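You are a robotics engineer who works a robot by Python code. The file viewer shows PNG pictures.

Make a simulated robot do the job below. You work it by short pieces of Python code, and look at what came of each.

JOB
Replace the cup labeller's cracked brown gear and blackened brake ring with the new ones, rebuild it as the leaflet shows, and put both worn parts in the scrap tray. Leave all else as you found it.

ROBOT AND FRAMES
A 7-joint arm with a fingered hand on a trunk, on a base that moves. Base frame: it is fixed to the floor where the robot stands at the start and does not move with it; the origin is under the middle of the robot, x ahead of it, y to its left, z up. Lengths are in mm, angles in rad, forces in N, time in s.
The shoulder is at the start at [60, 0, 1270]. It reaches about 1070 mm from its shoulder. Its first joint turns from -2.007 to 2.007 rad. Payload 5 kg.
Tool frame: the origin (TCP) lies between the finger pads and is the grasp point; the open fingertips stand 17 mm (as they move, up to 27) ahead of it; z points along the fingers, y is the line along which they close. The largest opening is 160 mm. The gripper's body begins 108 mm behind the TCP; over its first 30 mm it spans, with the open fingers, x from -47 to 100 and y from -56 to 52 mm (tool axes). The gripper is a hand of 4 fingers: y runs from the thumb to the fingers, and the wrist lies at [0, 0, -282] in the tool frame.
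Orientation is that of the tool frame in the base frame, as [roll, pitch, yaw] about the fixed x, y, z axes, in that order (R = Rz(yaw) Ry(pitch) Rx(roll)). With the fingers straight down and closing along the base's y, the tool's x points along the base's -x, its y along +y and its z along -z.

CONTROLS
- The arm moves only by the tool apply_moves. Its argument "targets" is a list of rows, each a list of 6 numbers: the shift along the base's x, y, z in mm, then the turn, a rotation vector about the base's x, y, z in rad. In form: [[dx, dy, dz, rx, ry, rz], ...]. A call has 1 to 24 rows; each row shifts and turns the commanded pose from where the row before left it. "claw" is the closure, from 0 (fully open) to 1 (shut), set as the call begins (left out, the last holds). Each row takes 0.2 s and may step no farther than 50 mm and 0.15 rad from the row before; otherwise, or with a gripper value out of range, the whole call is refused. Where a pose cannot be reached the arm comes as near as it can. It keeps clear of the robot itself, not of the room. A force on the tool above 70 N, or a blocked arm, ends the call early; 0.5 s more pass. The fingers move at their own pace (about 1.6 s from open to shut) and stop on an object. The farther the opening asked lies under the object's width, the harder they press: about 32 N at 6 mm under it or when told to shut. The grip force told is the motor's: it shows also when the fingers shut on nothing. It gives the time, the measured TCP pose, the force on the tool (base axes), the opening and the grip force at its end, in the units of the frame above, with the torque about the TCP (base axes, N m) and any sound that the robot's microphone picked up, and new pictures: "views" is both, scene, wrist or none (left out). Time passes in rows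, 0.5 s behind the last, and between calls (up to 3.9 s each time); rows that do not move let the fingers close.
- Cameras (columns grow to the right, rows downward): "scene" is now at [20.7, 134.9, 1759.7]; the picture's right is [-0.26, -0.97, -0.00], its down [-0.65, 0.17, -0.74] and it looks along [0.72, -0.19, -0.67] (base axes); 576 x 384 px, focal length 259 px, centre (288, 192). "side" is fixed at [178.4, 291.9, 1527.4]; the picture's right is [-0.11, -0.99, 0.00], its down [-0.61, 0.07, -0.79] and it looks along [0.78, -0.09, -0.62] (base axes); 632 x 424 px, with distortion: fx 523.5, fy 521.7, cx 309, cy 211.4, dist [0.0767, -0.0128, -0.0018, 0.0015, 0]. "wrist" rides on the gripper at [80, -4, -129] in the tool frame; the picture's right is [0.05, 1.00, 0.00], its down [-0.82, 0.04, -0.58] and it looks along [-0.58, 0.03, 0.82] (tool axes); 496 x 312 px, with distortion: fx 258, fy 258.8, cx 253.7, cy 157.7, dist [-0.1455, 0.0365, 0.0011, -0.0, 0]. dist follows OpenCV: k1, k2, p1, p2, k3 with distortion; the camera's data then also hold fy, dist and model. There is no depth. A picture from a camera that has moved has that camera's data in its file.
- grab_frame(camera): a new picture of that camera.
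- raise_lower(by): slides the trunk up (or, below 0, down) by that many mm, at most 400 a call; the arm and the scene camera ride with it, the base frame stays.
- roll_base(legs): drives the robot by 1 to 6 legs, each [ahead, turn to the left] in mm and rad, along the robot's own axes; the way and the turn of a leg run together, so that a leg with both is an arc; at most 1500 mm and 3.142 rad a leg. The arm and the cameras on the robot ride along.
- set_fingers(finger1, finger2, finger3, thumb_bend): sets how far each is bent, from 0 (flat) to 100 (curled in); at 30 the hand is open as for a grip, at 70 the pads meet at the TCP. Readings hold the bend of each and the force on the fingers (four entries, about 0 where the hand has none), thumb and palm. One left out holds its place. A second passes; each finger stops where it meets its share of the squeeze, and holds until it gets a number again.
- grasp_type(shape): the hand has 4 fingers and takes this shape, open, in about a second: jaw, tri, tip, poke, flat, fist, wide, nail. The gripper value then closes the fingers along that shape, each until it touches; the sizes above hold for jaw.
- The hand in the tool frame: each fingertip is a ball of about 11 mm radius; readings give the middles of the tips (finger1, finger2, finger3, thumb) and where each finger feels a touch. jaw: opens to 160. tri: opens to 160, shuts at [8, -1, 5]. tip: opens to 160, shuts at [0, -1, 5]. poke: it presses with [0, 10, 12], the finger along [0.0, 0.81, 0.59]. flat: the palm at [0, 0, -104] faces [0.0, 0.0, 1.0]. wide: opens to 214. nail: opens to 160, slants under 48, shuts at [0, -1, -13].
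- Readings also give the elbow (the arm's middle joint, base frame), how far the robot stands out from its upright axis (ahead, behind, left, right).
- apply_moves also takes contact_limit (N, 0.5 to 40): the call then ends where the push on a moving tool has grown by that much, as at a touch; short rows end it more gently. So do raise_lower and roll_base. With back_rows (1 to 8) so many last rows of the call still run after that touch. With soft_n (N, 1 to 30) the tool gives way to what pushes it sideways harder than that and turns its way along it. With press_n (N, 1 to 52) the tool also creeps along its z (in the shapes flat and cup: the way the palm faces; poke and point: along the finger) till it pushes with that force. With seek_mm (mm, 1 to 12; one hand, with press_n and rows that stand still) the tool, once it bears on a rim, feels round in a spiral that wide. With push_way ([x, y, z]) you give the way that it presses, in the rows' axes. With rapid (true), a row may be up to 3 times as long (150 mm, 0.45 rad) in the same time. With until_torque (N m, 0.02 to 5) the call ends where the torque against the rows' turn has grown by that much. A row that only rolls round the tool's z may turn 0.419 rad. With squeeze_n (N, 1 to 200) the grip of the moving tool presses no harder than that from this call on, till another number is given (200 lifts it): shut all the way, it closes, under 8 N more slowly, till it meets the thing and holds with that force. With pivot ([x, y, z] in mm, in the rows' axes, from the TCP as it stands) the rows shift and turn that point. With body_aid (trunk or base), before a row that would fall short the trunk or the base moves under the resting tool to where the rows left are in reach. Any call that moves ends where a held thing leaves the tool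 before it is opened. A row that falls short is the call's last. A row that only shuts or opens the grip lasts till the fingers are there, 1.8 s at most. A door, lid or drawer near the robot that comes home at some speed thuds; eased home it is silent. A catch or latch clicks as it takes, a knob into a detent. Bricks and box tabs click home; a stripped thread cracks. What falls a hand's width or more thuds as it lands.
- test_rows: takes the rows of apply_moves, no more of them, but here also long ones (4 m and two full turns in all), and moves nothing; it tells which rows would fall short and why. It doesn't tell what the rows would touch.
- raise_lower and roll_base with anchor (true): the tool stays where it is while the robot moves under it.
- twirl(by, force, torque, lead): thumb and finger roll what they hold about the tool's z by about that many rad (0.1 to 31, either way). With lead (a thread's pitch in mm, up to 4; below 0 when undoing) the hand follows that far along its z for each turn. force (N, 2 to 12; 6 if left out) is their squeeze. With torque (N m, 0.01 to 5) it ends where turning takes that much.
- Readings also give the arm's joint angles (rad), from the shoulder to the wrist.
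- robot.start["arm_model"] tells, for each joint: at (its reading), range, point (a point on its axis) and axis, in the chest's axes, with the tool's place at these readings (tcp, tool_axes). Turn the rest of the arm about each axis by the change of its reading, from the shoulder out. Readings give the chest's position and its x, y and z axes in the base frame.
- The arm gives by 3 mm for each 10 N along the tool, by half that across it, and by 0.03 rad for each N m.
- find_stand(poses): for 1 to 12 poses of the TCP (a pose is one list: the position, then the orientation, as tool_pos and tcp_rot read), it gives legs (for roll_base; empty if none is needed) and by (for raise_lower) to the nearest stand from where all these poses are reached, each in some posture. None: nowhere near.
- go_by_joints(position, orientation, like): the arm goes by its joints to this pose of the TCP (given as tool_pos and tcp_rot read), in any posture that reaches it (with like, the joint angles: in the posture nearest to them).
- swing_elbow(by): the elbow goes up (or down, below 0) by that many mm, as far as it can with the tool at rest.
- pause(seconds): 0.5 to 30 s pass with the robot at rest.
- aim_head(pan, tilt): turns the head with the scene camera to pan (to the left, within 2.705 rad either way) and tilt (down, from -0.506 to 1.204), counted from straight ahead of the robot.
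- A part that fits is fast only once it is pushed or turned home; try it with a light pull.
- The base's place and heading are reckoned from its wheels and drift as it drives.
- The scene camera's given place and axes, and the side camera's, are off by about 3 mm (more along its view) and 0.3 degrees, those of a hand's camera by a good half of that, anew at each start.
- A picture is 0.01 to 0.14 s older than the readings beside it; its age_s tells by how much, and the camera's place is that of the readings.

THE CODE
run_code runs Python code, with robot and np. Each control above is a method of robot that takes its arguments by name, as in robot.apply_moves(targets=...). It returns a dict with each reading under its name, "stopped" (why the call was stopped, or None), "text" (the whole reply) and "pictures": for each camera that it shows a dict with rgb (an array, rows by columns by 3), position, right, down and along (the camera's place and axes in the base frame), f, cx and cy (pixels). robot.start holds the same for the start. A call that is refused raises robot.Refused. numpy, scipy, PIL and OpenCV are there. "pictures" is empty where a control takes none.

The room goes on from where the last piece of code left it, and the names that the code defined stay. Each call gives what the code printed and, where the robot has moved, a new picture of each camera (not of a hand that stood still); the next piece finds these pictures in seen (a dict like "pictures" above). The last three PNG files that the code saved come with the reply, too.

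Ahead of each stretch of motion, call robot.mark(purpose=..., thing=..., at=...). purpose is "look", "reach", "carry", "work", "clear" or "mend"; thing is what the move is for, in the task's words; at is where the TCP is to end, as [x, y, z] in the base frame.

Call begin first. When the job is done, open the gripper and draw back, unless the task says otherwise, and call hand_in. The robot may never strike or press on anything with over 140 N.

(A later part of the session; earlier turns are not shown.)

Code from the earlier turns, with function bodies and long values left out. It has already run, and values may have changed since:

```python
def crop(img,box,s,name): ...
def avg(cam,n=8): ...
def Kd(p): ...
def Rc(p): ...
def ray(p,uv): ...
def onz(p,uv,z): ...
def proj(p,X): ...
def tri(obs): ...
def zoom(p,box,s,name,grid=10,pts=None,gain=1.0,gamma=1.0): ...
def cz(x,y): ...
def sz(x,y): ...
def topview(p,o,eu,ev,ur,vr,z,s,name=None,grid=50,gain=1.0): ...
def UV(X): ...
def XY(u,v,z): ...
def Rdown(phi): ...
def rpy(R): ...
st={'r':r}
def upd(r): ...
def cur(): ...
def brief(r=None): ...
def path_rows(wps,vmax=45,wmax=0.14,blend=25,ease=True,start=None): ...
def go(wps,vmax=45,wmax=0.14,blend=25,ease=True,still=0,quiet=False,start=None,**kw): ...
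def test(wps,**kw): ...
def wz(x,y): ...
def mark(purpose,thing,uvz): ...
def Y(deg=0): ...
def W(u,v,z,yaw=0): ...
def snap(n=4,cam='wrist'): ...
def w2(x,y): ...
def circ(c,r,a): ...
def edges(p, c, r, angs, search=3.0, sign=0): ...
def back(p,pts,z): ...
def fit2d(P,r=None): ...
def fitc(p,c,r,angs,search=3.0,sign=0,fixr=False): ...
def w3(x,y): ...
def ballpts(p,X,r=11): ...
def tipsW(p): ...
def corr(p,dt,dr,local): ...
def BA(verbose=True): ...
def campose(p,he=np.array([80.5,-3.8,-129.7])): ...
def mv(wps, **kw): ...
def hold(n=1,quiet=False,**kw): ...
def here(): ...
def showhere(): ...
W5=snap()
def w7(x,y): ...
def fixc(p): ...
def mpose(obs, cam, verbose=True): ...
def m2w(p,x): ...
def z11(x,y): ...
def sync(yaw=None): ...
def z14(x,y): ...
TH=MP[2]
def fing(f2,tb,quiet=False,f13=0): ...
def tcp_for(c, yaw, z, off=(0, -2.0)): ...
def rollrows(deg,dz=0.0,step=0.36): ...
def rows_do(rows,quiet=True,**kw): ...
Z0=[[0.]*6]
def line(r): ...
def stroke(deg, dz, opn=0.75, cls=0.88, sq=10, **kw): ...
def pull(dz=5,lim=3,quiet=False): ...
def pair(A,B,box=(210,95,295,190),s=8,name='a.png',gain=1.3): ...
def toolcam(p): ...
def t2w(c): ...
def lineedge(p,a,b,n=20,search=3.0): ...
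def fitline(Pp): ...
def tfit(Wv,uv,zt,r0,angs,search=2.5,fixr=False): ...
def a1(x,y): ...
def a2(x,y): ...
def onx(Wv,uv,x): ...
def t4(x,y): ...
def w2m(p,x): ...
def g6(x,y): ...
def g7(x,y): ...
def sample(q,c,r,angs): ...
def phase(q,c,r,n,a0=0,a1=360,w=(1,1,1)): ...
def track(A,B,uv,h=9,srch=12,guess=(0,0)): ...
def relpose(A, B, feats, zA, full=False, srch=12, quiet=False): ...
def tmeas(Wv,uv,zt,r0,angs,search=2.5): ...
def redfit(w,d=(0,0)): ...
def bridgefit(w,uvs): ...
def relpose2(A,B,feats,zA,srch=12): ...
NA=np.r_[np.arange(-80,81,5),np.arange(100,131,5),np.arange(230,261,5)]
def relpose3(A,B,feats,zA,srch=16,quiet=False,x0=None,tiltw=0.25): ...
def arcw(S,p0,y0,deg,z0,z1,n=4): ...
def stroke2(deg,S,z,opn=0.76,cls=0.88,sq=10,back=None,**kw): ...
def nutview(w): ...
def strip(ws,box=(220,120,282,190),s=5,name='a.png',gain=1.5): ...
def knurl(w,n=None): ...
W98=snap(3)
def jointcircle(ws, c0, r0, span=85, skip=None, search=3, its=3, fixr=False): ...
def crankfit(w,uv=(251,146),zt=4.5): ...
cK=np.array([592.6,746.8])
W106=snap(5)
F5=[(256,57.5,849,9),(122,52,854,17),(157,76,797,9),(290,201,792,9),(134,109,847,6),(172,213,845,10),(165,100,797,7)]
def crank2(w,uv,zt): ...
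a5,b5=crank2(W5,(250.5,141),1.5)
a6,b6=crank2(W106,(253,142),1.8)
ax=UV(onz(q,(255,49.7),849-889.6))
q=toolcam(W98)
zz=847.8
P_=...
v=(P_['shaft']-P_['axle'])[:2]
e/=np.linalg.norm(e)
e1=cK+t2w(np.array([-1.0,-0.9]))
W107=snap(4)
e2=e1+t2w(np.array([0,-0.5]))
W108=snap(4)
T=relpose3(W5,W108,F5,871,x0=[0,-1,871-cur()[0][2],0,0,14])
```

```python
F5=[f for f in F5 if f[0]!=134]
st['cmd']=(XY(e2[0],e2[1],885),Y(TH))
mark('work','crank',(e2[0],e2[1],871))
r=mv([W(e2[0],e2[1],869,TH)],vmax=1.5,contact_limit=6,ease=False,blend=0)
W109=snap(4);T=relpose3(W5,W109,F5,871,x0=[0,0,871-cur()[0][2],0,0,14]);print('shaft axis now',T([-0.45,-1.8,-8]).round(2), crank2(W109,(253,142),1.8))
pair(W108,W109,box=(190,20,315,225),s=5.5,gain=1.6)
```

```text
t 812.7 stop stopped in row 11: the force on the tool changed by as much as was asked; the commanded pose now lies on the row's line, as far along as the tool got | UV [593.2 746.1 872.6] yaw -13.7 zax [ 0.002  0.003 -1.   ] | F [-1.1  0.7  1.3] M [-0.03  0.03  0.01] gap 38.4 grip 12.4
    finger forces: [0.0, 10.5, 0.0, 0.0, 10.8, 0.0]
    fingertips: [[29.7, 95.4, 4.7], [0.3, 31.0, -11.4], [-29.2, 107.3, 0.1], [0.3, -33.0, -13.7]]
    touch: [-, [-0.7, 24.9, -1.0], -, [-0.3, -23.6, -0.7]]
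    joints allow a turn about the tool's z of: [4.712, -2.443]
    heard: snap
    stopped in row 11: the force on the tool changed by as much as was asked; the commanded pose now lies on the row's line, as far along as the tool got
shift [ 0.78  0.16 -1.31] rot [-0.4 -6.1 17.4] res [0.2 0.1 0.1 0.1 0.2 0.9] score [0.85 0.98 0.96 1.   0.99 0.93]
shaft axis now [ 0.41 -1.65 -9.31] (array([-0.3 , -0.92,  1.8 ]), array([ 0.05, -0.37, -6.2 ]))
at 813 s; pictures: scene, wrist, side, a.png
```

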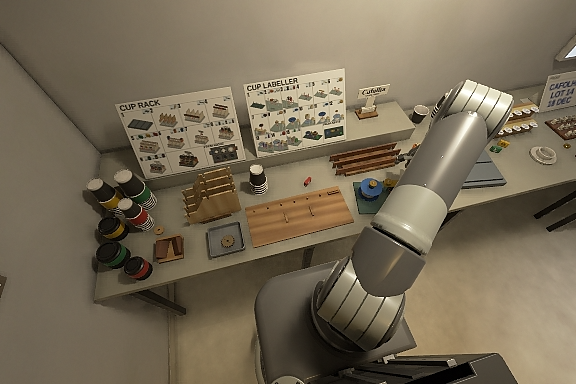

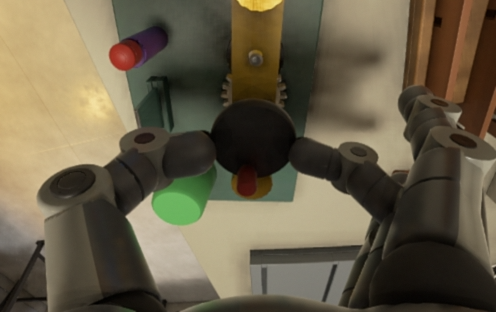

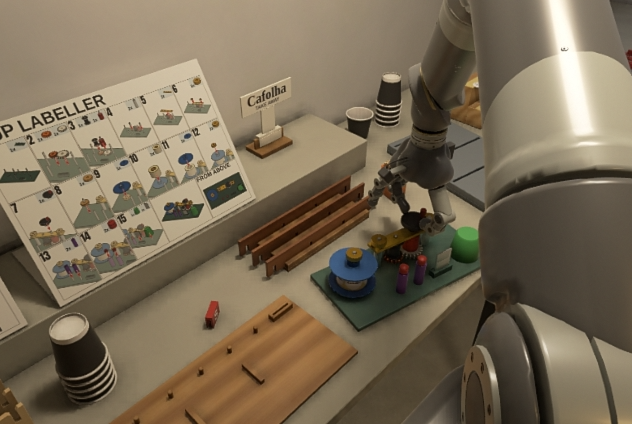

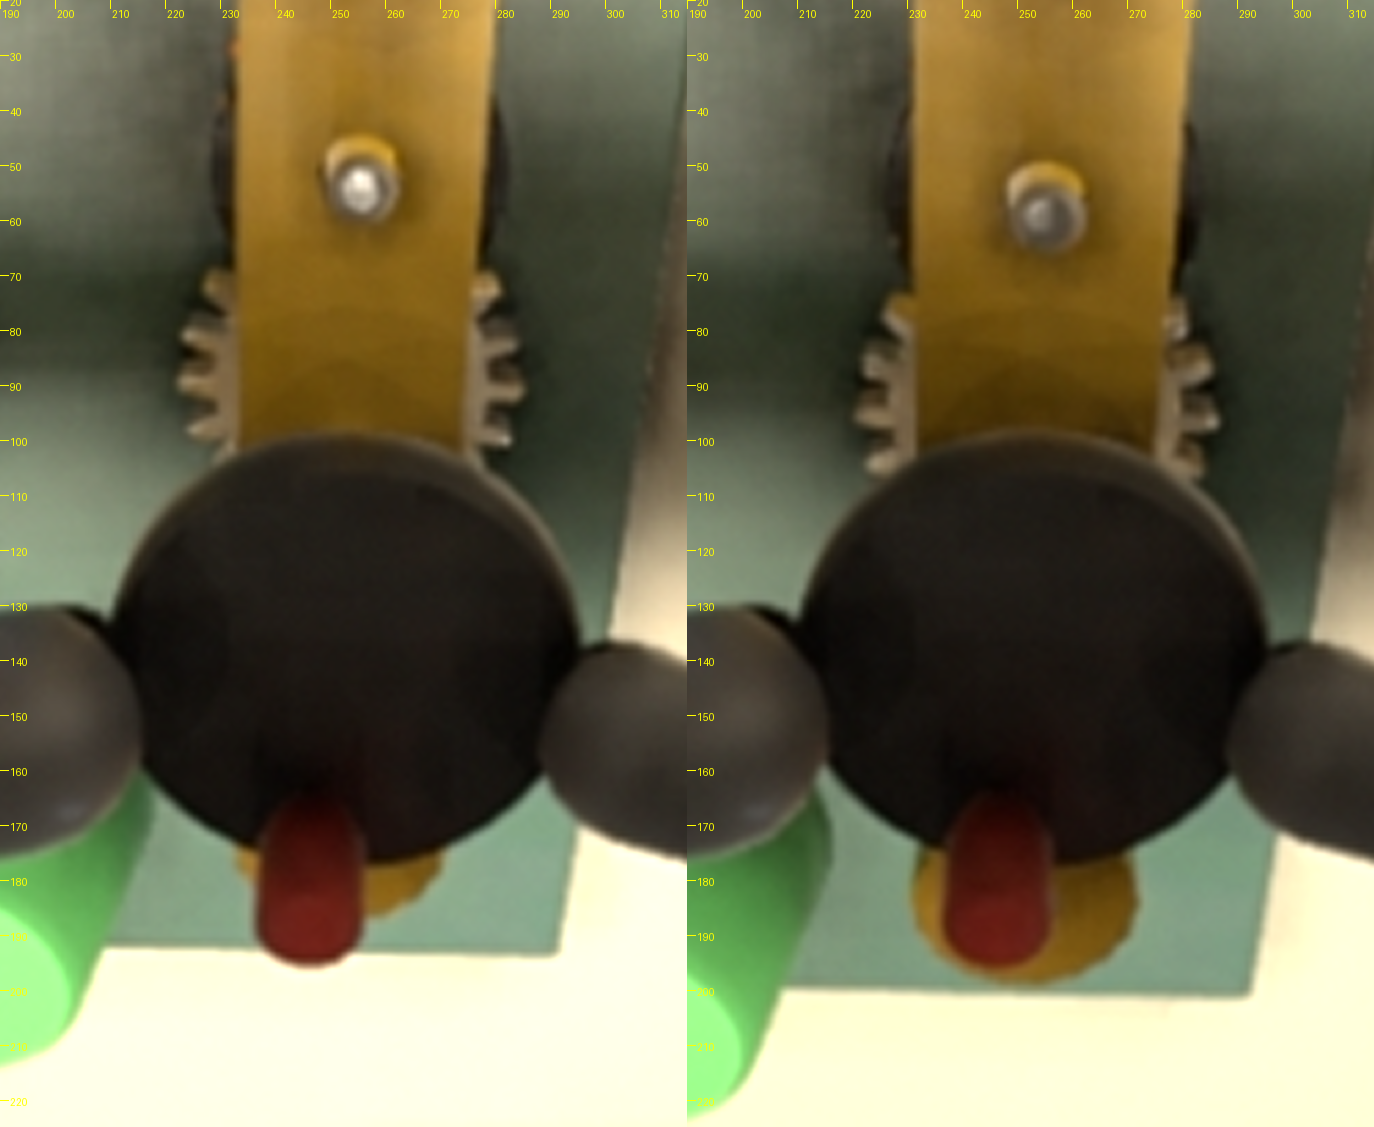

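```python
st['cmd']=(XY(e2[0],e2[1],872.4),Y(TH))
r=upd(robot.apply_moves(targets=[[0,0,0.5,0,0,0]]*12,contact_limit=2.2));brief(r)
r2=hold(2)
W110=snap(4);T=relpose3(W5,W110,F5,871,x0=[0,0,871-cur()[0][2],0,0,14]);print(crank2(W110,(253,142),1.8))
pair(W109,W110,box=(190,20,315,225),s=5.5,gain=1.6)
```

```text
t 814.3 stop stopped in row 5: the force on the tool changed by as much as was asked; the commanded pose now lies on the row's line, as far along as the tool got | UV [593.  745.  873.5] yaw -13.7 zax [ 0.002  0.003 -1.   ] | F [ 0.3 -0.2 -0.3] M [-0.01 -0.    0.02] gap 38.2 grip 11.5
    finger forces: [0.1, 10.0, 0.0, 0.0, 9.9, 0.1]
    fingertips: [[29.7, 95.4, 4.7], [0.3, 31.0, -11.4], [-29.2, 107.3, 0.1], [0.3, -33.0, -13.7]]
    touch: [-, [0.3, 25.4, -0.8], -, [-0.3, -25.0, -1.0]]
    joints allow a turn about the tool's z of: [4.712, -2.443]
    stopped in row 5: the force on the tool changed by as much as was asked; the commanded pose now lies on the row's line, as far along as the tool got
t 814.7 stop None | UV [592.9 745.1 873.4] yaw -13.7 zax [ 0.002  0.003 -1.   ] | F [-0.  -0.5  0.2] M [-0.    0.01 -0.02] gap 38.2 grip 12.1
    mean force: [-0.48, 0.19, -0.95]
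    finger forces: [0.0, 10.1, 0.1, 0.0, 10.1, 0.0]
    fingertips: [[29.7, 95.4, 4.7], [0.3, 31.0, -11.4], [-29.2, 107.3, 0.1], [0.3, -33.0, -13.7]]
    touch: [-, [0.8, 24.7, -1.5], -, [0.0, -23.8, -0.7]]
    joints allow a turn about the tool's z of: [4.712, -2.443]
shift [ 0.67  0.54 -1.89] rot [-0.6 -5.3 16.7] res [0.2 0.1 0.1 0.1 0.3 1.5] score [0.8  0.99 0.96 1.   0.99 0.95]
(array([-0.58, -0.84,  1.8 ]), array([-0.02, -0.44, -6.2 ]))
at 815 s; pictures: scene, wrist, side, a.png
```

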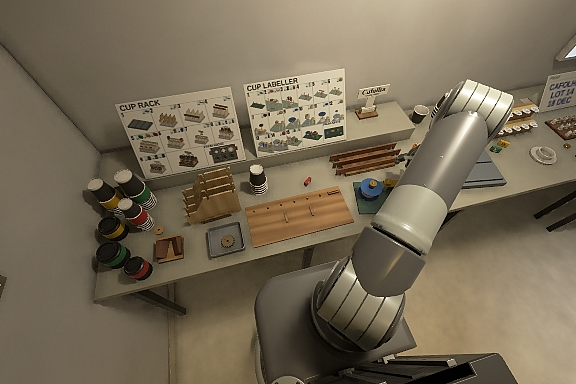

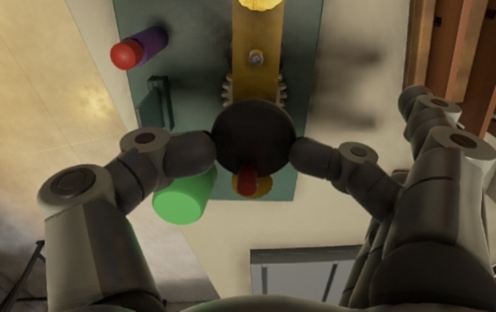

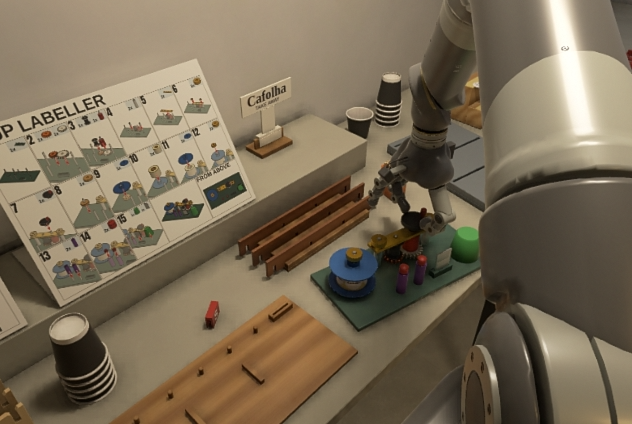

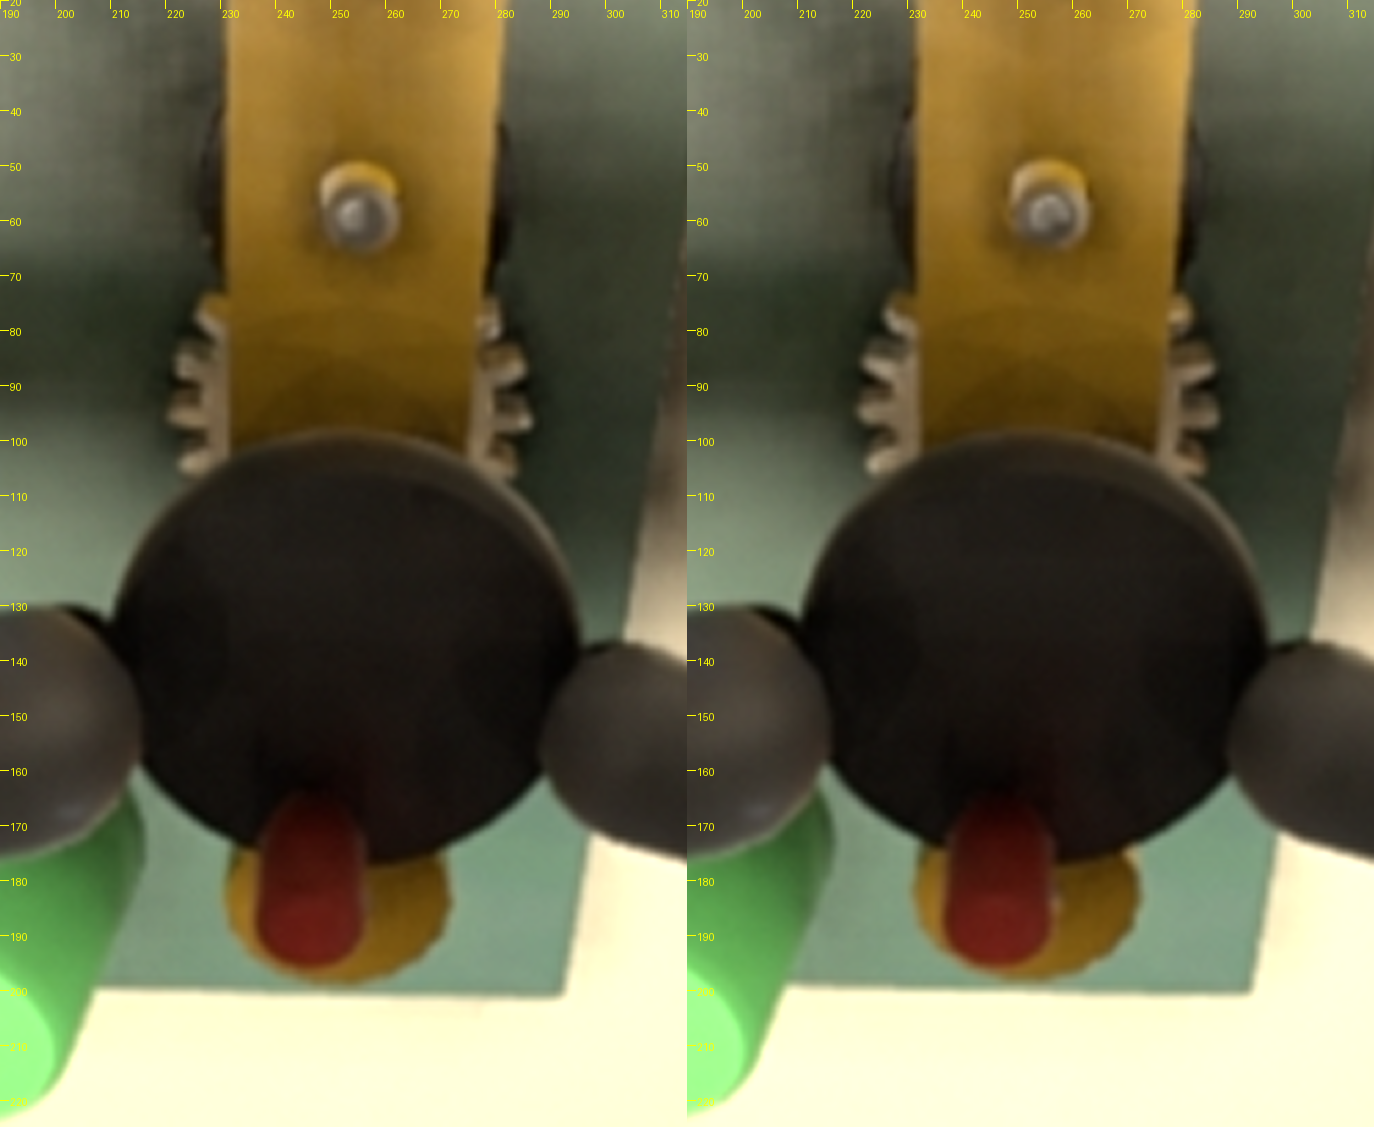

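```python
r=upd(robot.apply_moves(targets=[[0,0,0.35,0,0,0]]*3+Z0*3));brief(r)
W111=snap(4);T=relpose3(W5,W111,F5,871,x0=[0,0,871-cur()[0][2],0,0,14]);print(crank2(W111,(253,142),1.8))
```

```text
t 816.0 stop None | UV [592.9 745.2 873.8] yaw -13.7 zax [ 0.001  0.002 -1.   ] | F [-1.4 -0.2 -2.1] M [ 0.    0.   -0.01] gap 38.2 grip 12.3
    mean force: [-0.36, 0.25, -1.71]
    finger forces: [0.0, 9.5, 0.0, 0.0, 9.9, 0.1]
    fingertips: [[29.7, 95.4, 4.7], [0.3, 31.0, -11.4], [-29.2, 107.3, 0.1], [0.3, -33.0, -13.7]]
    touch: [-, [0.4, 24.8, -1.9], -, [-0.3, -24.4, -1.4]]
    joints allow a turn about the tool's z of: [4.712, -2.443]
shift [ 0.86  0.26 -2.33] rot [ 2.  -4.2 15.3] res [0.3 0.1 0.1 0.1 1.8 1.8] score [0.89 0.98 0.96 1.   0.99 0.94]
(array([-0.57, -0.87,  1.8 ]), array([-0.03, -0.41, -6.2 ]))
at 816 s; pictures: scene, wrist, side
```

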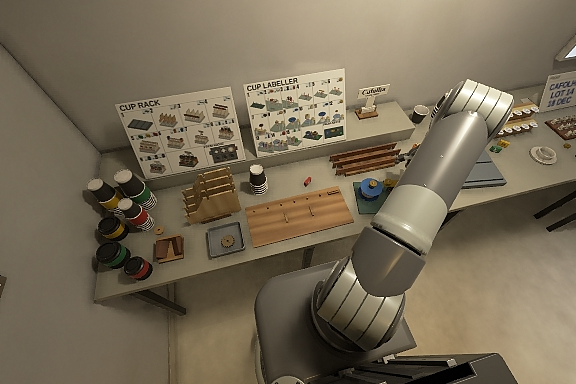

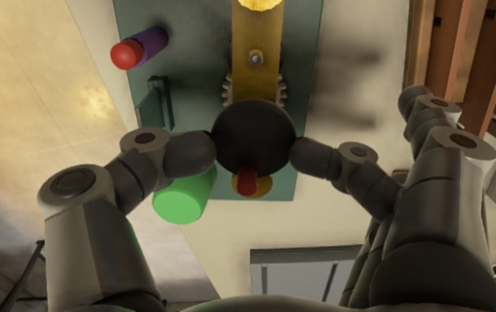

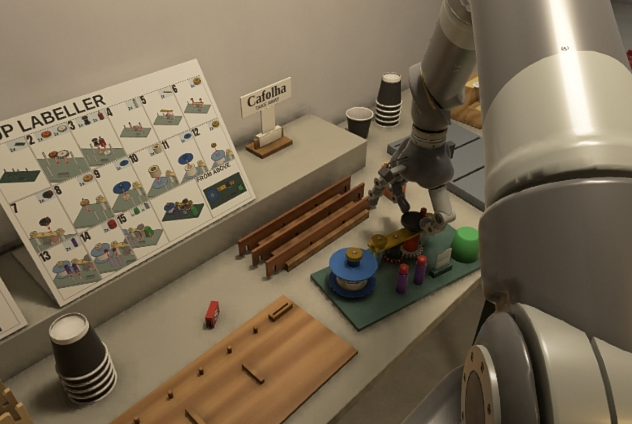

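```python
st['cmd']=(XY(e2[0],e2[1],874.5),Y(TH))
mark('clear','crank',(e2[0],e2[1],915))
r=rows_do([[0,0,-1.5,0,0,0]]+Z0,claw=0.67,quiet=False)
W112=snap(3)
SS=np.array([438.6,764.6]);yS=-44
mark('reach','spool nut',(SS[0],SS[1],856))
r=mv([W(e2[0],e2[1],915,TH)],vmax=25,quiet=True,ease=False)
r=mv([W(e2[0]-25,e2[1]+3,922,TH),W(SS[0],SS[1],918,yS),W(SS[0],SS[1],876,yS)],vmax=40,blend=22,claw=0.75)
showhere()
W113=snap(4)
c,r_,res=tfit(W113,(251,136),868.5-876,15,NA,search=5);print(c.round(2),round(r_,2),np.abs(res).max().round(2))
pair(W5,W112,box=(190,20,315,225),s=5.5,gain=1.6,name='b.png')
zoom(W113,(150,40,360,220),6,'a.png',grid=10,gain=1.4)
```

```text
t 816.9 stop None | UV [593.2 745.3 873.8] yaw -13.7 zax [ 0.002  0.003 -1.   ] | F [ 0.4  0.3 -0.1] M [0.01 0.   0.02] gap 50.4 grip 0.2
    finger forces: [0.1, 0.1, 0.0, 0.1, 0.0, 0.0]
    fingertips: [[30.6, 104.2, -0.3], [0.1, 36.6, -8.7], [-29.9, 107.6, -1.4], [0.4, -38.1, -12.7]]
    joints allow a turn about the tool's z of: [4.712, -2.443]
t 819.6 stop None | UV [439.5 763.4 876.5] yaw -44.9 zax [ 0.002  0.006 -1.   ] | F [ 0.2  0.5 -0.1] M [ 0.01 -0.02  0.01] gap 40.6 grip 0.0
    finger forces: [0.1, 0.0, 0.1, 0.1, 0.0, 0.0]
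    fingertips: [[29.8, 124.3, -13.9], [-0.4, 31.0, -12.3], [-29.4, 125.0, -14.5], [0.1, -32.8, -13.9]]
    joints allow a turn about the tool's z of: [4.189, -3.491]
true UV [439.51 763.57 875.61] yaw -44.99 zax [-0.0021  0.0049 -1.    ]
[-0.61 -1.11 -7.5 ] 15.22 0.15
at 820 s; pictures: scene, wrist, side, b.png, a.png
```

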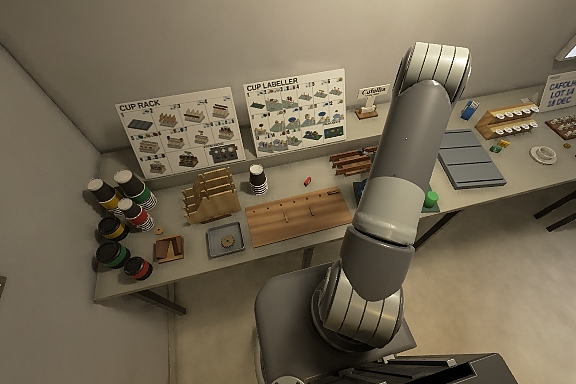

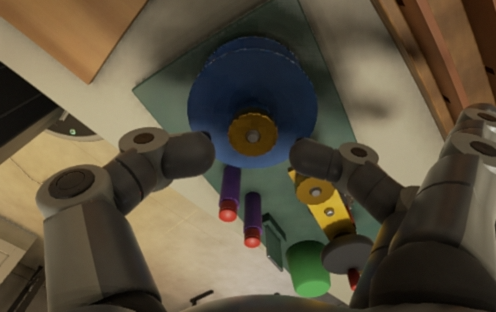

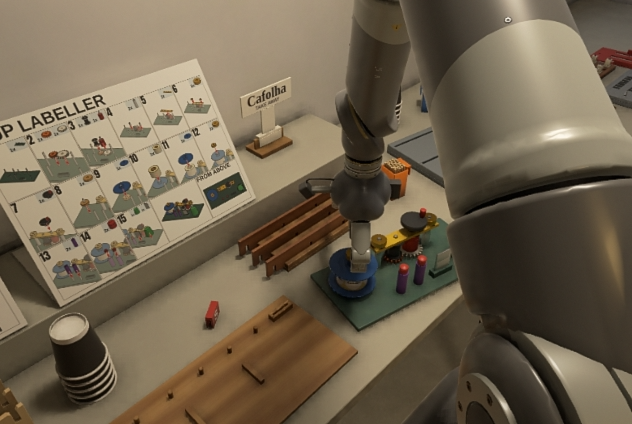

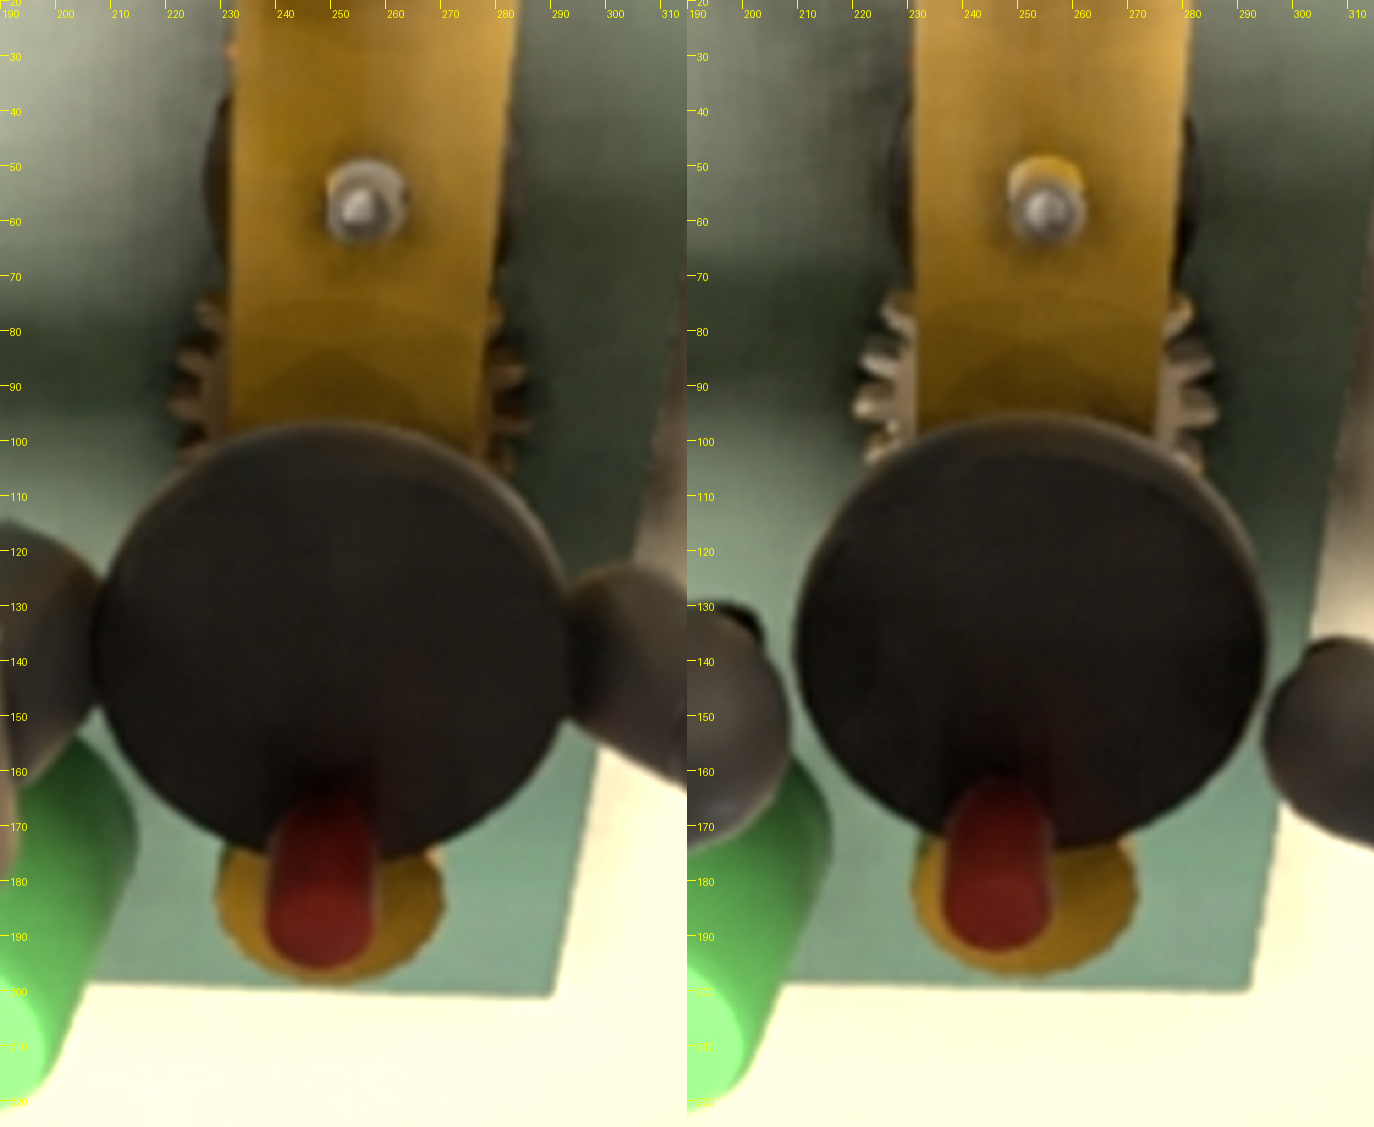

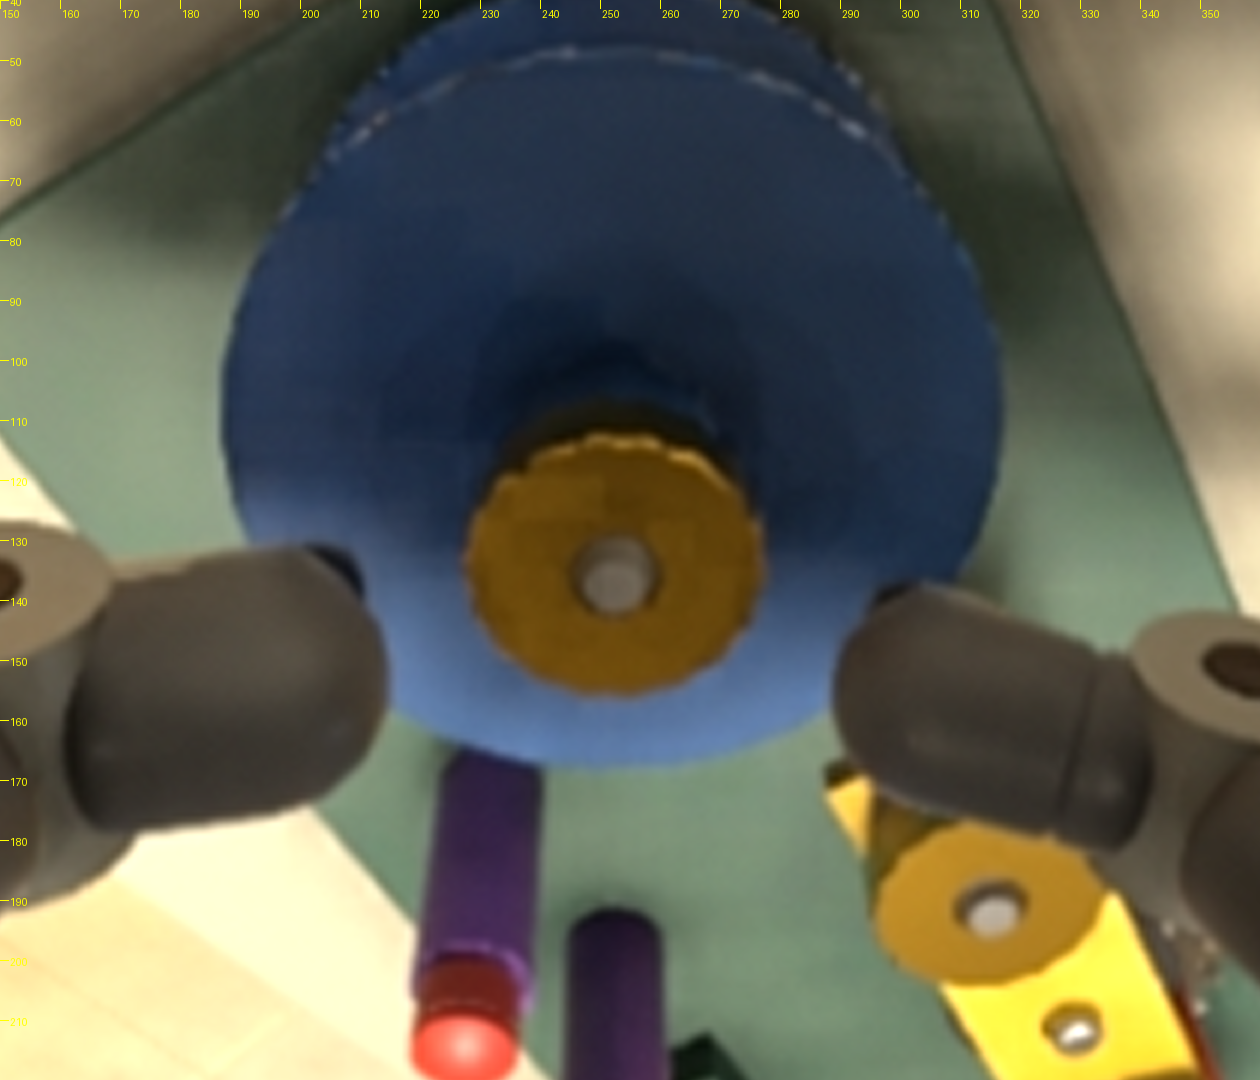

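```python
SS=SS+t2w(np.array([-2.7,0.4]));print(SS)
r=mv([W(SS[0],SS[1],868,yS),W(SS[0],SS[1],855,yS)],vmax=6,blend=2)
W114=snap(3);print(tfit(W114,(251,156),12.5,15,NA,search=5)[:2])
mark('work','spool nut',(SS[0],SS[1],861))
r=rows_do(Z0*2,claw=0.9,squeeze_n=14,quiet=False)
W115=snap(2)
strip([W114,W115],box=(190,90,315,200),s=6)
```

```text
[436.93564589 766.76331352]
t 821.1 stop None | UV [436.8 767.4 855.8] yaw -44.9 zax [ 0.004  0.006 -1.   ] | F [-0.3 -0.   0. ] M [ 0.04 -0.01  0.01] gap 40.6 grip 0.1
    finger forces: [0.0, 0.0, 0.0, 0.1, 0.0, 0.0]
    fingertips: [[29.8, 124.3, -13.9], [-0.4, 31.0, -12.3], [-29.4, 125.0, -14.5], [0.1, -32.8, -13.9]]
    joints allow a turn about the tool's z of: [4.189, -3.491]
(array([ 3.2620283 , -1.59919862, 12.5       ]), np.float64(15.435737235721156))
t 822.6 stop None | UV [436.7 767.3 855.6] yaw -44.9 zax [ 0.004  0.006 -1.   ] | F [-0.2 -0.2 -0.9] M [ 0.03 -0.01 -0.05] gap 24.0 grip 14.0
    mean force: [-0.19, 0.42, 0.2]
    finger forces: [0.1, 10.9, 0.0, 0.0, 11.4, 0.0]
    fingertips: [[30.3, 105.4, -0.6], [-0.4, 21.6, -12.4], [-29.4, 104.5, -0.4], [0.7, -25.1, -14.2]]
    touch: [-, [0.8, 13.1, -12.0], -, [-1.1, -15.0, -14.3]]
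    joints allow a turn about the tool's z of: [4.189, -3.491]
at 823 s; pictures: scene, wrist, side, a.png
```

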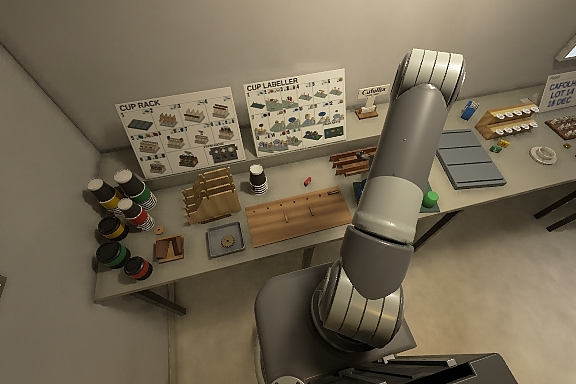

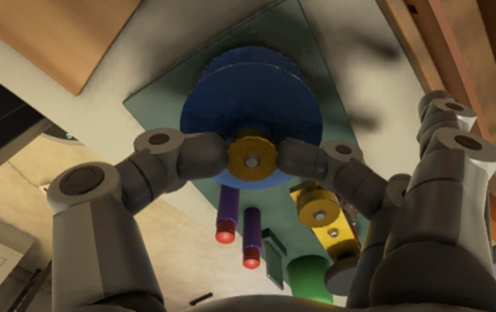

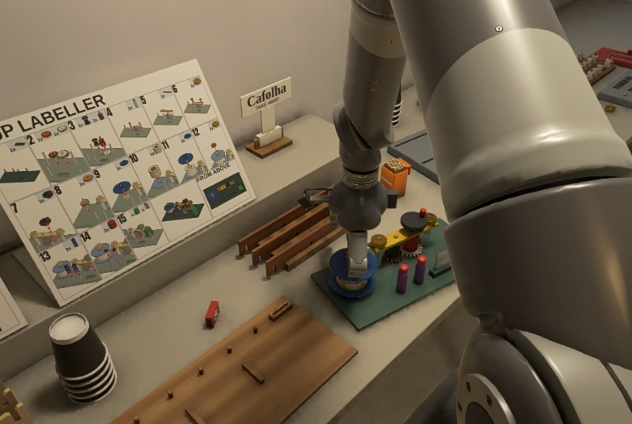

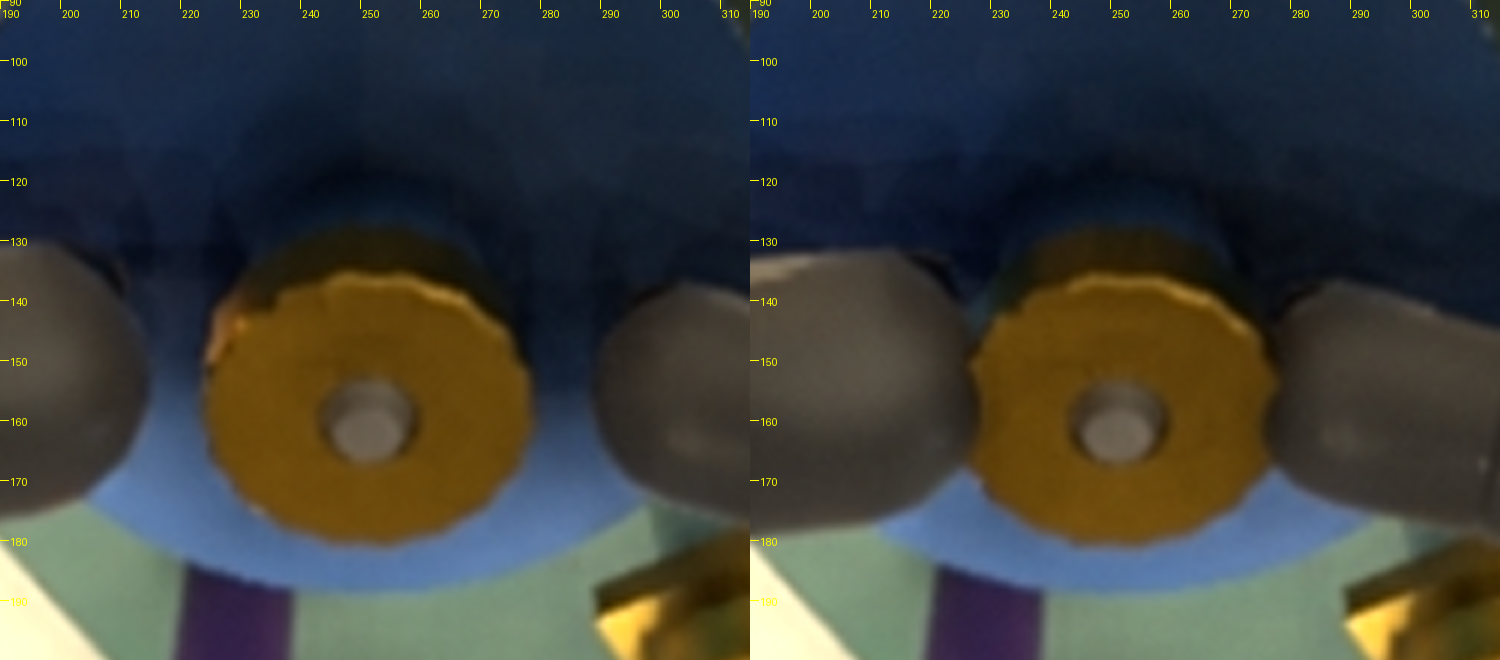

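```python
r=rows_do(rollrows(102,step=0.22),until_torque=0.3);line(r)
NV=[snap(2)];z=855.3
if not r['stopped']:
  for i in range(3):
    z+=0.45
    r=stroke2(102,SS,z,until_torque=0.25)
    w=snap(2);NV.append(w);print(nutview(w)[0].round(1))
    if r['stopped']: break
strip([W115]+NV)
```

```text
t 824.8 UV [438.4 765.7 856.1] F [-1.4 -3.6  0.7] Mz -0.06 gap 24.1 touch [None, [0.7, 13.6, -13.5], None, [-1.9, -14.4, -14.9]] []
  t 829.8 UV [437.1 766.6 856.1] F [-2.5 -1.   0. ] Mz -0.03 gap 24.4 touch [None, [-1.2, 13.5, -12.2], None, [1.6, -16.3, -13.1]] []
[ 3.5 -2.1 12. ]
  t 835.3 UV [437.5 766.5 857. ] F [-1.4 -2.6 -0.4] Mz -0.07 gap 25.2 touch [None, [-1.4, 14.7, -12.6], None, [0.1, -15.8, -15.1]] []
[ 3.8 -1.8 12. ]
  t 840.3 UV [437.6 767.3 857.6] F [-1.4 -0.9  0.5] Mz -0.01 gap 23.8 touch [None, [0.8, 13.9, -12.2], None, [-1.3, -14.7, -13.4]] []
[ 3.2 -2.  12. ]
at 840 s; pictures: scene, wrist, side, a.png
```

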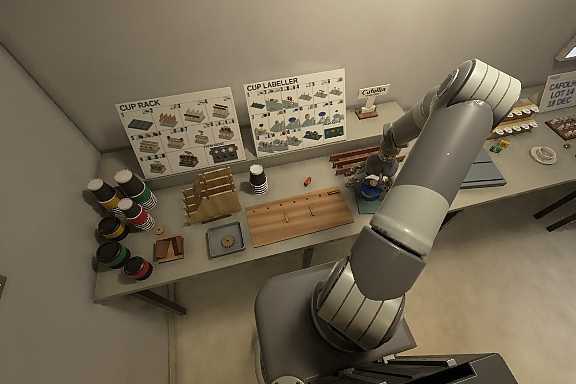

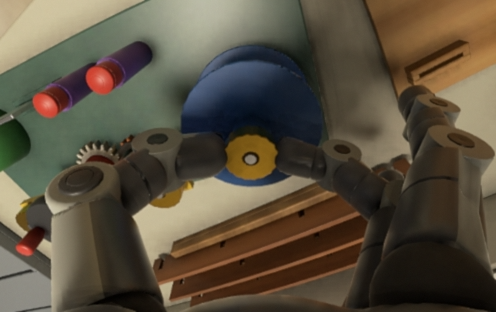

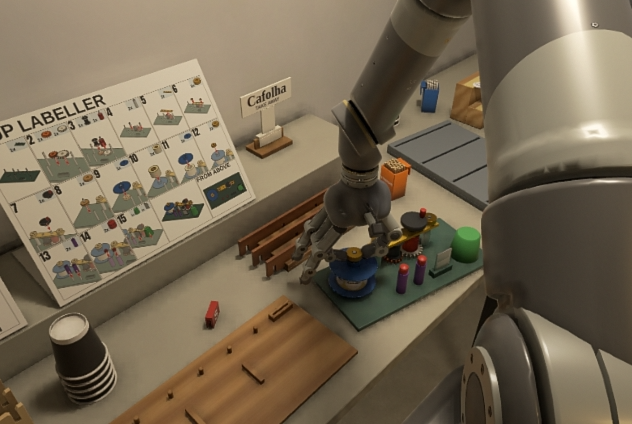

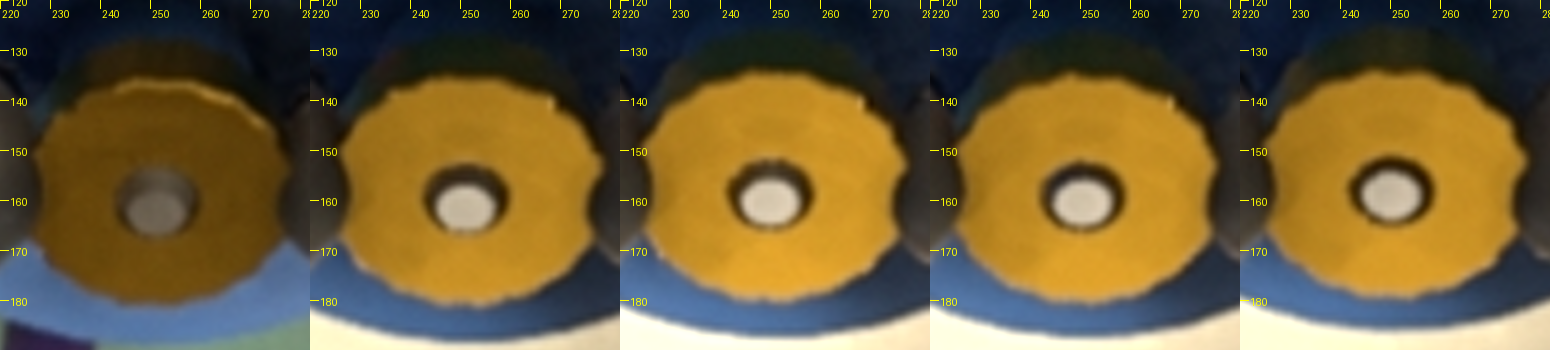

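```python
NV=[]
for i in range(11):
    z+=0.55
    r=stroke2(102,SS+np.array([-0.1,-0.3]),z,until_torque=0.25)
    w=snap(2);NV.append(w)
    if r['stopped']: break
strip(NV[-9::2]);print(z)
```

```text
t 845.3 UV [437.1 764.9 858. ] F [-2.7 -0.9  0. ] Mz -0.05 gap 23.5 touch [None, [-0.3, 14.7, -11.8], None, [-0.6, -14.9, -14.1]] []
  t 850.5 UV [437.4 765.9 858.6] F [-1.4  1.   1.1] Mz -0.03 gap 24.0 touch [None, [-0.3, 14.4, -12.2], None, [-0.3, -15.0, -14.2]] []
  t 855.7 UV [437.1 765.7 859.6] F [-0.6  1.   0.1] Mz -0.06 gap 24.6 touch [None, [-0.8, 14.1, -11.5], None, [1.7, -16.1, -15.4]] []
  t 860.8 UV [437.9 767.1 859.7] F [-1.3 -0.1  0.3] Mz -0.03 gap 24.4 touch [None, [-1.5, 13.6, -11.4], None, [1.6, -15.5, -14.1]] []
  t 865.8 UV [437.4 766.7 859. ] F [-0.2  0.4  0.5] Mz -0.03 gap 24.4 touch [None, [-1.1, 13.9, -12.2], None, [0.8, -15.6, -14.5]] []
  t 870.9 UV [437.7 765.  861.1] F [-1.1  0.4  0.9] Mz 0.0 gap 24.4 touch [None, [0.8, 14.0, -12.1], None, [-0.2, -14.9, -15.4]] []
  t 876.2 UV [437.4 766.1 860.7] F [-3.   0.4  0.5] Mz -0.03 gap 25.2 touch [None, [-0.3, 14.2, -12.3], None, [1.1, -16.4, -14.8]] []
  t 881.5 UV [438.3 765.5 861.8] F [-1.5 -0.4  0.6] Mz 0.0 gap 24.5 touch [None, [0.8, 13.6, -12.4], None, [-2.8, -15.4, -15.7]] []
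  t 886.4 UV [438.1 766.  862.1] F [ 0.2 -0.4 -0.1] Mz -0.04 gap 24.0 touch [None, [1.3, 14.0, -12.1], None, [-1.0, -14.7, -14.4]] []
  t 892.0 UV [437.8 764.8 863.4] F [-2.2  0.5  0.6] Mz -0.01 gap 24.2 touch [None, [-1.7, 13.5, -12.4], None, [1.2, -14.8, -14.7]] []
  t 897.4 UV [438.1 765.8 862.3] F [-1.5  0.9  1. ] Mz -0.02 gap 24.8 touch [None, [-1.7, 13.9, -11.9], None, [-0.1, -15.8, -14.8]] []
862.6999999999996
at 897 s; pictures: scene, wrist, side, a.png
```

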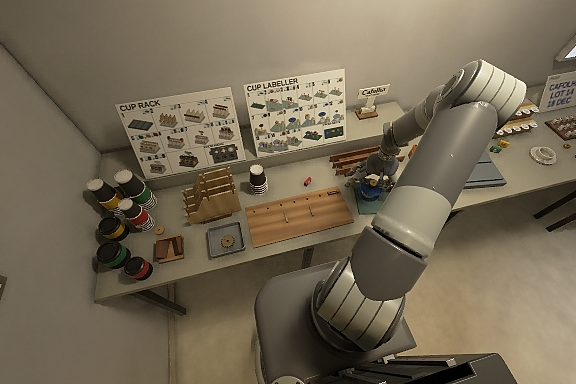

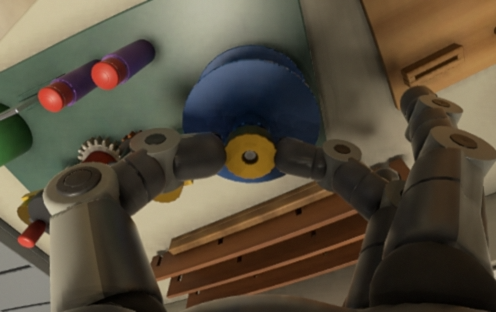

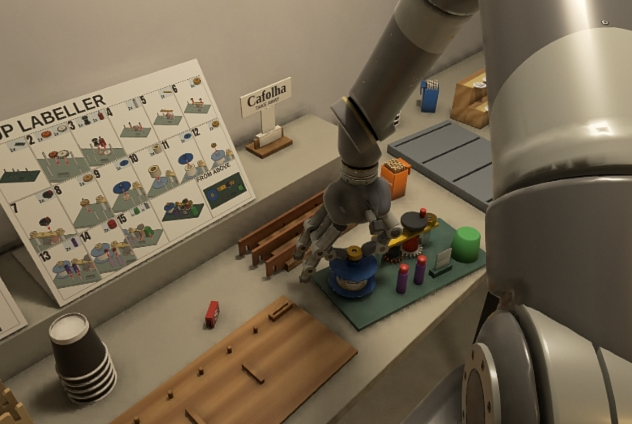

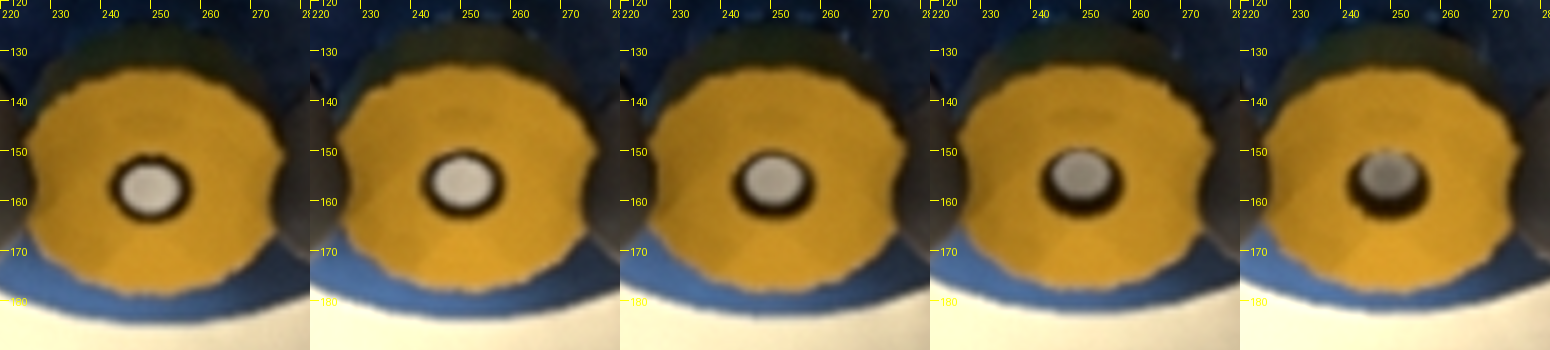

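```python
W116=NV[-1]
r=pull(7,3.2)
W117=snap(3)
strip([W116,W117],box=(190,90,315,200),s=6)
```

```text
t 898.5 stop stopped in row 3: the force on the tool changed by as much as was asked; the commanded pose now lies on the row's line, as far along as the tool got | UV [438.3 765.8 862.8] yaw 57.1 zax [-0.01  -0.001 -1.   ] | F [-3.3  1.9 -0.3] M [-0.01  0.02  0.02] gap 24.4 grip 10.1
    finger forces: [0.1, 8.8, 0.0, 0.0, 6.2, 0.0]
    fingertips: [[30.3, 95.2, 5.0], [-0.3, 21.4, -12.1], [-30.1, 95.8, 4.2], [0.5, -27.6, -14.3]]
    touch: [-, [-1.0, 14.2, -12.9], -, [-0.2, -15.8, -13.5]]
    joints allow a turn about the tool's z of: [5.934, -1.745]
    stopped in row 3: the force on the tool changed by as much as was asked; the commanded pose now lies on the row's line, as far along as the tool got
at 899 s; pictures: scene, wrist, side, a.png
```

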